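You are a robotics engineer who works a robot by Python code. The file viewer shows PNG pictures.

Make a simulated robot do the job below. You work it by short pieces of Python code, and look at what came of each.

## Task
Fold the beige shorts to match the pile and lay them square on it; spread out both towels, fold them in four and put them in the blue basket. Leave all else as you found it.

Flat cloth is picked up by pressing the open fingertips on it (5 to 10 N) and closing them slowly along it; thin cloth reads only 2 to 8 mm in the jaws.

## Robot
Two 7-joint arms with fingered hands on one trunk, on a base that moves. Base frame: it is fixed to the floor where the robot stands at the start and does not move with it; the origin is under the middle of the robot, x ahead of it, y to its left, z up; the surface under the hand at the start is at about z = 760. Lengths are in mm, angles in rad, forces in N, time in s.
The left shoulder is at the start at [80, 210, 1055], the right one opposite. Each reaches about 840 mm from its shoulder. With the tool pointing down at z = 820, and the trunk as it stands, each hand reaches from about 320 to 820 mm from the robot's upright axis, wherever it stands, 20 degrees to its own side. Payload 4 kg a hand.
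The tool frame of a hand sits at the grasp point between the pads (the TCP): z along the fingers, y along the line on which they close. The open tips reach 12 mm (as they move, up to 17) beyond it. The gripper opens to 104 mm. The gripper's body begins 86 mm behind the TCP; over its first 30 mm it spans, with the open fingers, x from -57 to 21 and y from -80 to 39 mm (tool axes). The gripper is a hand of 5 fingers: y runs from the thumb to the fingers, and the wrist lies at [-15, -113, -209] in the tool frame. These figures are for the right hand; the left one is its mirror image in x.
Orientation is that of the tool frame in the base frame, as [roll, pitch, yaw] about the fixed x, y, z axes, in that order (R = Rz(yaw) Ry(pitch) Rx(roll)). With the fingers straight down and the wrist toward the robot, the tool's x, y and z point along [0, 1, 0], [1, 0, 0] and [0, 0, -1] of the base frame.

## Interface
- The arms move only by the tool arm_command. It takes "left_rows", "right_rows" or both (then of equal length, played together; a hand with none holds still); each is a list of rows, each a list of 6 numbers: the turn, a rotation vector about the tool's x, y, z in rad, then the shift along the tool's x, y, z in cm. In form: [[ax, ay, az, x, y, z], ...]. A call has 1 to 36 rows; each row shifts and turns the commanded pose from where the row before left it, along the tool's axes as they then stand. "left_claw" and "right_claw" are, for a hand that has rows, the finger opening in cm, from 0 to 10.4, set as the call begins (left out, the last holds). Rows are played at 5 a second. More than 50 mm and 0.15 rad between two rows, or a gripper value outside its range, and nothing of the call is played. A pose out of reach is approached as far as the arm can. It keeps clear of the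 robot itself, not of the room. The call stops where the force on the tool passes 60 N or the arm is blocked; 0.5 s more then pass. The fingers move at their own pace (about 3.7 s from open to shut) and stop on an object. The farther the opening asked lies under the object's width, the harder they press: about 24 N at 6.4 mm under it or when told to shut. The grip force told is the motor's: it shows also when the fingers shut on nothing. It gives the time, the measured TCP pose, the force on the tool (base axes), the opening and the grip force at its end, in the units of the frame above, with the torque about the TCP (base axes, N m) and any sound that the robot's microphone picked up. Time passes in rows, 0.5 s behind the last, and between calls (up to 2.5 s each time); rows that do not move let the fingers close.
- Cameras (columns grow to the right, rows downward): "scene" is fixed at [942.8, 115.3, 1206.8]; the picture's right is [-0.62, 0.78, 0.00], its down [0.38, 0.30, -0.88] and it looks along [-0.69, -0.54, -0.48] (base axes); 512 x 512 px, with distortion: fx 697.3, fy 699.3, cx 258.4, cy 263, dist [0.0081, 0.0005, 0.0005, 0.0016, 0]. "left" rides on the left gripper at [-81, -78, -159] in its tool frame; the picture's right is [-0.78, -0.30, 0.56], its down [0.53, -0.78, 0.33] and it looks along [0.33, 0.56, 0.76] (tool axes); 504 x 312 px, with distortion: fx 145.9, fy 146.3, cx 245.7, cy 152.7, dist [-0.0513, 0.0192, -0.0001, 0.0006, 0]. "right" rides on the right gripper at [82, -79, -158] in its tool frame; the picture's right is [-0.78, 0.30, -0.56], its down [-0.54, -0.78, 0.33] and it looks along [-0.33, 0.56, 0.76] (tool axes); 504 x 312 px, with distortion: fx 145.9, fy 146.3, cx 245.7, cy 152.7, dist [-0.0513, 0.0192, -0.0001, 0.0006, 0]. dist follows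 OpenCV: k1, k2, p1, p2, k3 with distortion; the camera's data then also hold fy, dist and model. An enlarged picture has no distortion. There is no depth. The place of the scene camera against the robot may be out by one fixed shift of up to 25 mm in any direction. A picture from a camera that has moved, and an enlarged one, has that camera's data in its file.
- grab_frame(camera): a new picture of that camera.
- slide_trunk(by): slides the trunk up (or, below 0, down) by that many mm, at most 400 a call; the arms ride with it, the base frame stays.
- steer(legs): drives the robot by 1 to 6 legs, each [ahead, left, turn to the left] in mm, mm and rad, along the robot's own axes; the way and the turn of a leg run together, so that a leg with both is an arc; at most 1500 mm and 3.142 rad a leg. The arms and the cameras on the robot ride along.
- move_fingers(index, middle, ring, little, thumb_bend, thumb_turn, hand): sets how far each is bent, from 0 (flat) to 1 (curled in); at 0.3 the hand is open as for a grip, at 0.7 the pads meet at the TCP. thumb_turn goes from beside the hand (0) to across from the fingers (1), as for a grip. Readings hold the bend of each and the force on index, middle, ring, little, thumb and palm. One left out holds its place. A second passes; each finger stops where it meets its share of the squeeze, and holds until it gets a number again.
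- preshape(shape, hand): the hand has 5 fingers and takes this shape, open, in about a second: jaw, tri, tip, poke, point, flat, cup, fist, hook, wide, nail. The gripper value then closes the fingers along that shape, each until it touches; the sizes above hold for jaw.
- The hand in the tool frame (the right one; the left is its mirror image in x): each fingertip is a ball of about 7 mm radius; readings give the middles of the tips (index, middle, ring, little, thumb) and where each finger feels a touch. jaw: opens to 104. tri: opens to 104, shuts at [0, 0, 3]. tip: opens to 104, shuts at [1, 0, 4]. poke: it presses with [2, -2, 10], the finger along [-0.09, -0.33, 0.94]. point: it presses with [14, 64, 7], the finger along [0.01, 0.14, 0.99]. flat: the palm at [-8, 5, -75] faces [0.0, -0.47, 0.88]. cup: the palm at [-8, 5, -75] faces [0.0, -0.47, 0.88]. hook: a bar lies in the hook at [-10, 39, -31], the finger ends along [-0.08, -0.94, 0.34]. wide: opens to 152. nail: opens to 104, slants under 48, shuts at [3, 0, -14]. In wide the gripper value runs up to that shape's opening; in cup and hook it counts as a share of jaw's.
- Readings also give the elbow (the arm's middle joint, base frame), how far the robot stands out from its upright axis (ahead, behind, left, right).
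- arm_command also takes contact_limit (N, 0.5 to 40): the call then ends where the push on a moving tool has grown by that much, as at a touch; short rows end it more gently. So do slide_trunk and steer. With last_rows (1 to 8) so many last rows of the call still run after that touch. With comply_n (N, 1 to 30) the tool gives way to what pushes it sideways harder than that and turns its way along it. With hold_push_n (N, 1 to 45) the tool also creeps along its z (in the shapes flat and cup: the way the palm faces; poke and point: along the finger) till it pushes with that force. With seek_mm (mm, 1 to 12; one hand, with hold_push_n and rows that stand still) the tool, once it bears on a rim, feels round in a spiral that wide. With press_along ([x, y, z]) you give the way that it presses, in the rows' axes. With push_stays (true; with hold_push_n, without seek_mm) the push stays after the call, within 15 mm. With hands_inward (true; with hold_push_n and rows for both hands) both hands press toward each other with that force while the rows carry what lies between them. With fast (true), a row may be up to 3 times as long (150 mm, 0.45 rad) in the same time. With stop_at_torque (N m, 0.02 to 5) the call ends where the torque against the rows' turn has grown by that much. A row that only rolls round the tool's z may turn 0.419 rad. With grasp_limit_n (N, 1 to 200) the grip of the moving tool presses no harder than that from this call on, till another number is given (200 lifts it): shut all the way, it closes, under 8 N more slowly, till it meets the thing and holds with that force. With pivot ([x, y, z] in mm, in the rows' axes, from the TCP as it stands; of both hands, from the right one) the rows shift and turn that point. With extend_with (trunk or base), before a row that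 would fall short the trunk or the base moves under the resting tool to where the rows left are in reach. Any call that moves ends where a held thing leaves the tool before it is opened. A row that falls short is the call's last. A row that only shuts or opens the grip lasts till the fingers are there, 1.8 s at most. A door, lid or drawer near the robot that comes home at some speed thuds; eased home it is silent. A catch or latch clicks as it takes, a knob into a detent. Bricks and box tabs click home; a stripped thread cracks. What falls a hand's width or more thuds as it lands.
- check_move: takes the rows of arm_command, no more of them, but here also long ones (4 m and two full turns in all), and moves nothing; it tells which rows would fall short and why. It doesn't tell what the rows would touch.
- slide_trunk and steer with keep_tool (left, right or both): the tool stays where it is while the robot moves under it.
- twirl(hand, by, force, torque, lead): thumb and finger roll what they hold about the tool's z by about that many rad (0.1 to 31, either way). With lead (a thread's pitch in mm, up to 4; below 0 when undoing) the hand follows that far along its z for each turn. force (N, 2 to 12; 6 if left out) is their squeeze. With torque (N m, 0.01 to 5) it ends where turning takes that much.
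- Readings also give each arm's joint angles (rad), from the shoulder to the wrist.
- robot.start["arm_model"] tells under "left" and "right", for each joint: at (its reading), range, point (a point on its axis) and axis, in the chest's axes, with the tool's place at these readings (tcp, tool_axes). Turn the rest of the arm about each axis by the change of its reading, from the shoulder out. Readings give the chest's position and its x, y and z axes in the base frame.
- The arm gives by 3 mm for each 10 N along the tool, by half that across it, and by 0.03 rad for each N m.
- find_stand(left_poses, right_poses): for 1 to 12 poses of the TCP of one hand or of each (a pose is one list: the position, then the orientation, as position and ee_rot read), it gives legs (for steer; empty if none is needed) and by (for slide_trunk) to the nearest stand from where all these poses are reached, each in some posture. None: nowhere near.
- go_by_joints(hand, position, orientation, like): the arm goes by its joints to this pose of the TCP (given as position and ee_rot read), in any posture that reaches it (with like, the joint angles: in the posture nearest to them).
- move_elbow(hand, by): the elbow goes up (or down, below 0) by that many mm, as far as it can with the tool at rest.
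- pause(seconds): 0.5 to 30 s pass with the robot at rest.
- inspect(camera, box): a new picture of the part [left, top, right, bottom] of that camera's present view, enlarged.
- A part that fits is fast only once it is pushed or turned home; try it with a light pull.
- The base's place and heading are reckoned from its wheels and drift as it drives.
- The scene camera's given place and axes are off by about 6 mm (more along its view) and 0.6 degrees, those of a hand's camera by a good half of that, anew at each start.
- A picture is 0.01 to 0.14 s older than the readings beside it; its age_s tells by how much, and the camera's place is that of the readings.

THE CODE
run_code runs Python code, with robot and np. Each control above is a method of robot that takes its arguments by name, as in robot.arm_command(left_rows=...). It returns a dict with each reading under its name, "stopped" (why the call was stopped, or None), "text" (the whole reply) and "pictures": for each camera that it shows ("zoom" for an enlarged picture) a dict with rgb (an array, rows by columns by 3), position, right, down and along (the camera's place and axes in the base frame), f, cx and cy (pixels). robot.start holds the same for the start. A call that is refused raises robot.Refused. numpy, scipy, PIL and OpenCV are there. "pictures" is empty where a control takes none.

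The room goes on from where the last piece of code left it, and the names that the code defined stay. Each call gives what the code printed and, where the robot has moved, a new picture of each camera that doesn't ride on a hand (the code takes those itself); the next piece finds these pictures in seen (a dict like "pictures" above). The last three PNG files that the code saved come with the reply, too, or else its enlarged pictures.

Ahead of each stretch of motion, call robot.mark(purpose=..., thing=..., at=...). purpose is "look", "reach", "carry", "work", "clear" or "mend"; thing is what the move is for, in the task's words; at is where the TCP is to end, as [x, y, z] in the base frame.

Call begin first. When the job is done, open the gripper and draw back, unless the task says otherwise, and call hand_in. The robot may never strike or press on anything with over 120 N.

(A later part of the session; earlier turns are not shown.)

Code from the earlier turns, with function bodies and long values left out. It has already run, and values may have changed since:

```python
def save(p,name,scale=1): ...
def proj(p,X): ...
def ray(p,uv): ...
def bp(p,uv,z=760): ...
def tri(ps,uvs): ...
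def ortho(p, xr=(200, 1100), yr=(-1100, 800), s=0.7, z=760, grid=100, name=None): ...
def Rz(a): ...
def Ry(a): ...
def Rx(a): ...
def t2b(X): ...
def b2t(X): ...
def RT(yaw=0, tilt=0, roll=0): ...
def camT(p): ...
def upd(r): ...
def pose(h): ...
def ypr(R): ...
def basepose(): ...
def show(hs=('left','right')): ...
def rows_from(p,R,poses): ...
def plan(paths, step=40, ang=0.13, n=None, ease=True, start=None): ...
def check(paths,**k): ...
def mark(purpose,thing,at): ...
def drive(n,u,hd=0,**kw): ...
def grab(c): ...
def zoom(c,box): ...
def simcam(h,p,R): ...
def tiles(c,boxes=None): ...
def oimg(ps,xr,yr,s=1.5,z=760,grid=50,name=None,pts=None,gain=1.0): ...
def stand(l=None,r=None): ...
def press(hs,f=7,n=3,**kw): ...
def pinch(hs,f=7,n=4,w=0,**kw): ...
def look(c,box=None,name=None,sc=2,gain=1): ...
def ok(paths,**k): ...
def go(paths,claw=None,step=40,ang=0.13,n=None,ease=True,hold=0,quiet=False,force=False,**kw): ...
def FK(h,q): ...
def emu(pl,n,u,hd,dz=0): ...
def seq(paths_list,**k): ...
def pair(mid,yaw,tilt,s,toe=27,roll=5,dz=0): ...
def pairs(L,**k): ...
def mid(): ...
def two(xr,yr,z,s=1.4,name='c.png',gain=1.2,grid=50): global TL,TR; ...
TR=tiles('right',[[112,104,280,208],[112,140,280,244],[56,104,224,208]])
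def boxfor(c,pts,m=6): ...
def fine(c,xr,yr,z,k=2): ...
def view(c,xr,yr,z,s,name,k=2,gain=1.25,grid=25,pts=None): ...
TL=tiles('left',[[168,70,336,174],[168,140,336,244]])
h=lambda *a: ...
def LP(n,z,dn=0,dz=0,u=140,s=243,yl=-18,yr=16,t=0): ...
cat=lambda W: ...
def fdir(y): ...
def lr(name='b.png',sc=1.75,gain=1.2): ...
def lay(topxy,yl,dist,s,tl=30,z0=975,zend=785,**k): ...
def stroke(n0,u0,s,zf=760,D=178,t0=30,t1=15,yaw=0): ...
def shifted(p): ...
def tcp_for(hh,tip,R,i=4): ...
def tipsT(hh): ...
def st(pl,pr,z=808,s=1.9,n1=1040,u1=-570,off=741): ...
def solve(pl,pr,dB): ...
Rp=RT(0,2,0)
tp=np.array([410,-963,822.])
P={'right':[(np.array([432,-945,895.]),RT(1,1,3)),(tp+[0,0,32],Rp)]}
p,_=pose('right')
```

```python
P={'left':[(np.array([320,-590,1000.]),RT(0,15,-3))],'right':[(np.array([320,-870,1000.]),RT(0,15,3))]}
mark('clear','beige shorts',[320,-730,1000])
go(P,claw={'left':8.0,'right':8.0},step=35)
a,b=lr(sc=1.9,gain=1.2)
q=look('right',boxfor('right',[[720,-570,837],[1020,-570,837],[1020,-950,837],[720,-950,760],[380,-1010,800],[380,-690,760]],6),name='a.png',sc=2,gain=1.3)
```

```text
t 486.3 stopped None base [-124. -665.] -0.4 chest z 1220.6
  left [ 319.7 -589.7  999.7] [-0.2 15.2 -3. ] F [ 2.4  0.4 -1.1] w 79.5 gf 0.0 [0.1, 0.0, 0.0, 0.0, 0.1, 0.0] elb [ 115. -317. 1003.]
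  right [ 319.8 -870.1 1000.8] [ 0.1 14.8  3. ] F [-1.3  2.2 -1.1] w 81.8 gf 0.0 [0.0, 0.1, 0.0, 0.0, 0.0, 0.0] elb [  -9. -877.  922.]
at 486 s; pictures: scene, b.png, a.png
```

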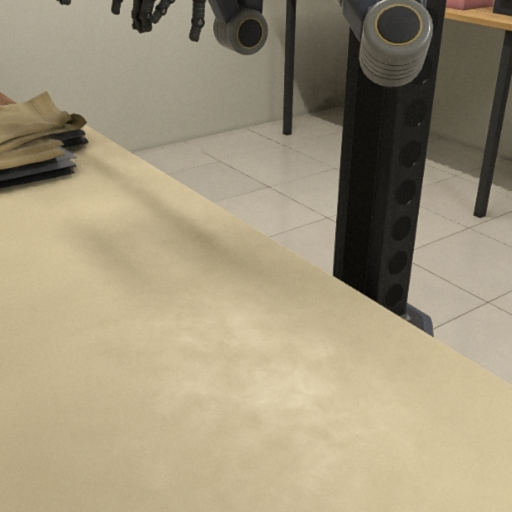

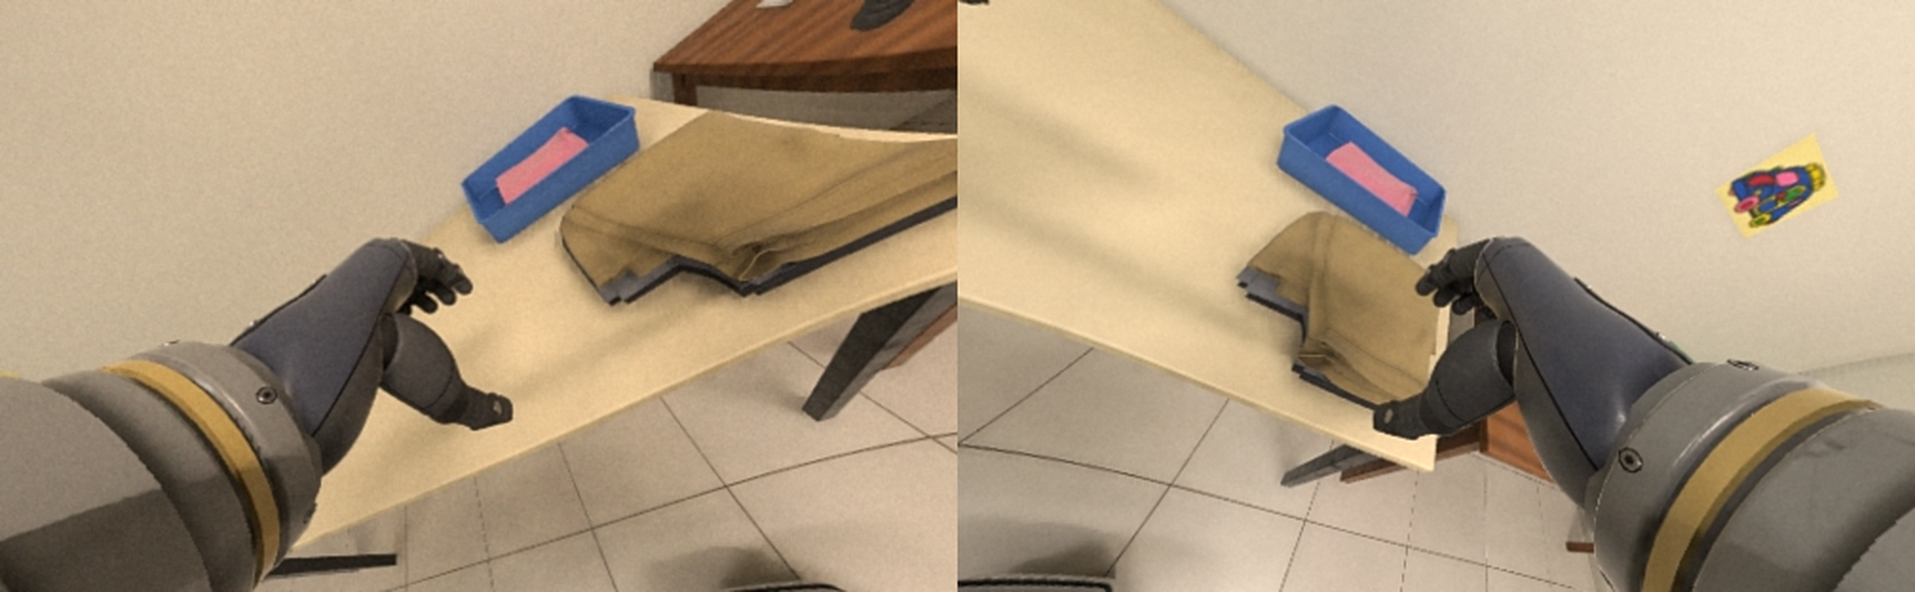

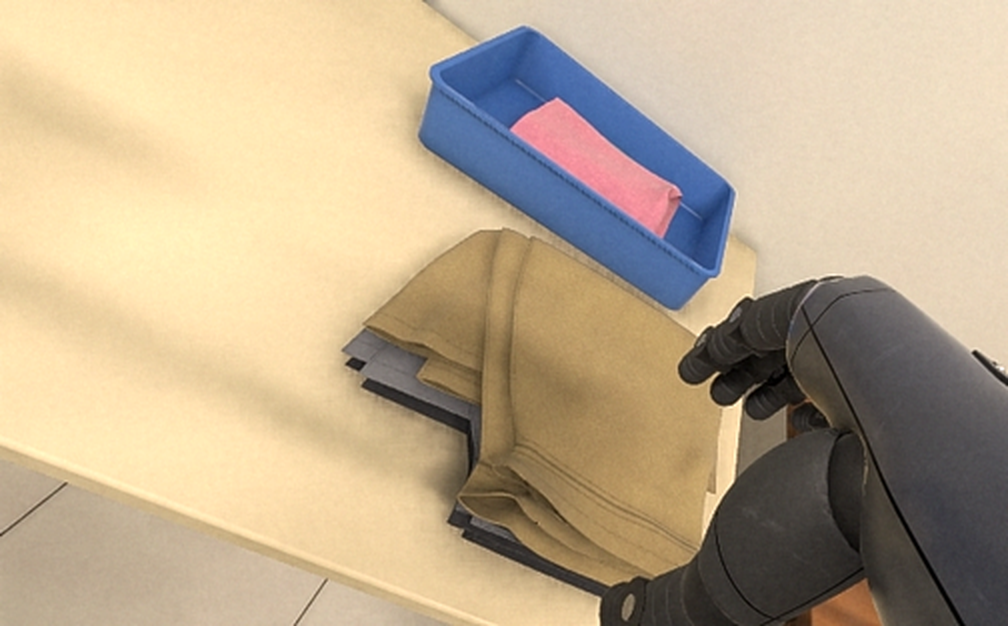

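Request:
hand_in()

```text
Handed in.
```

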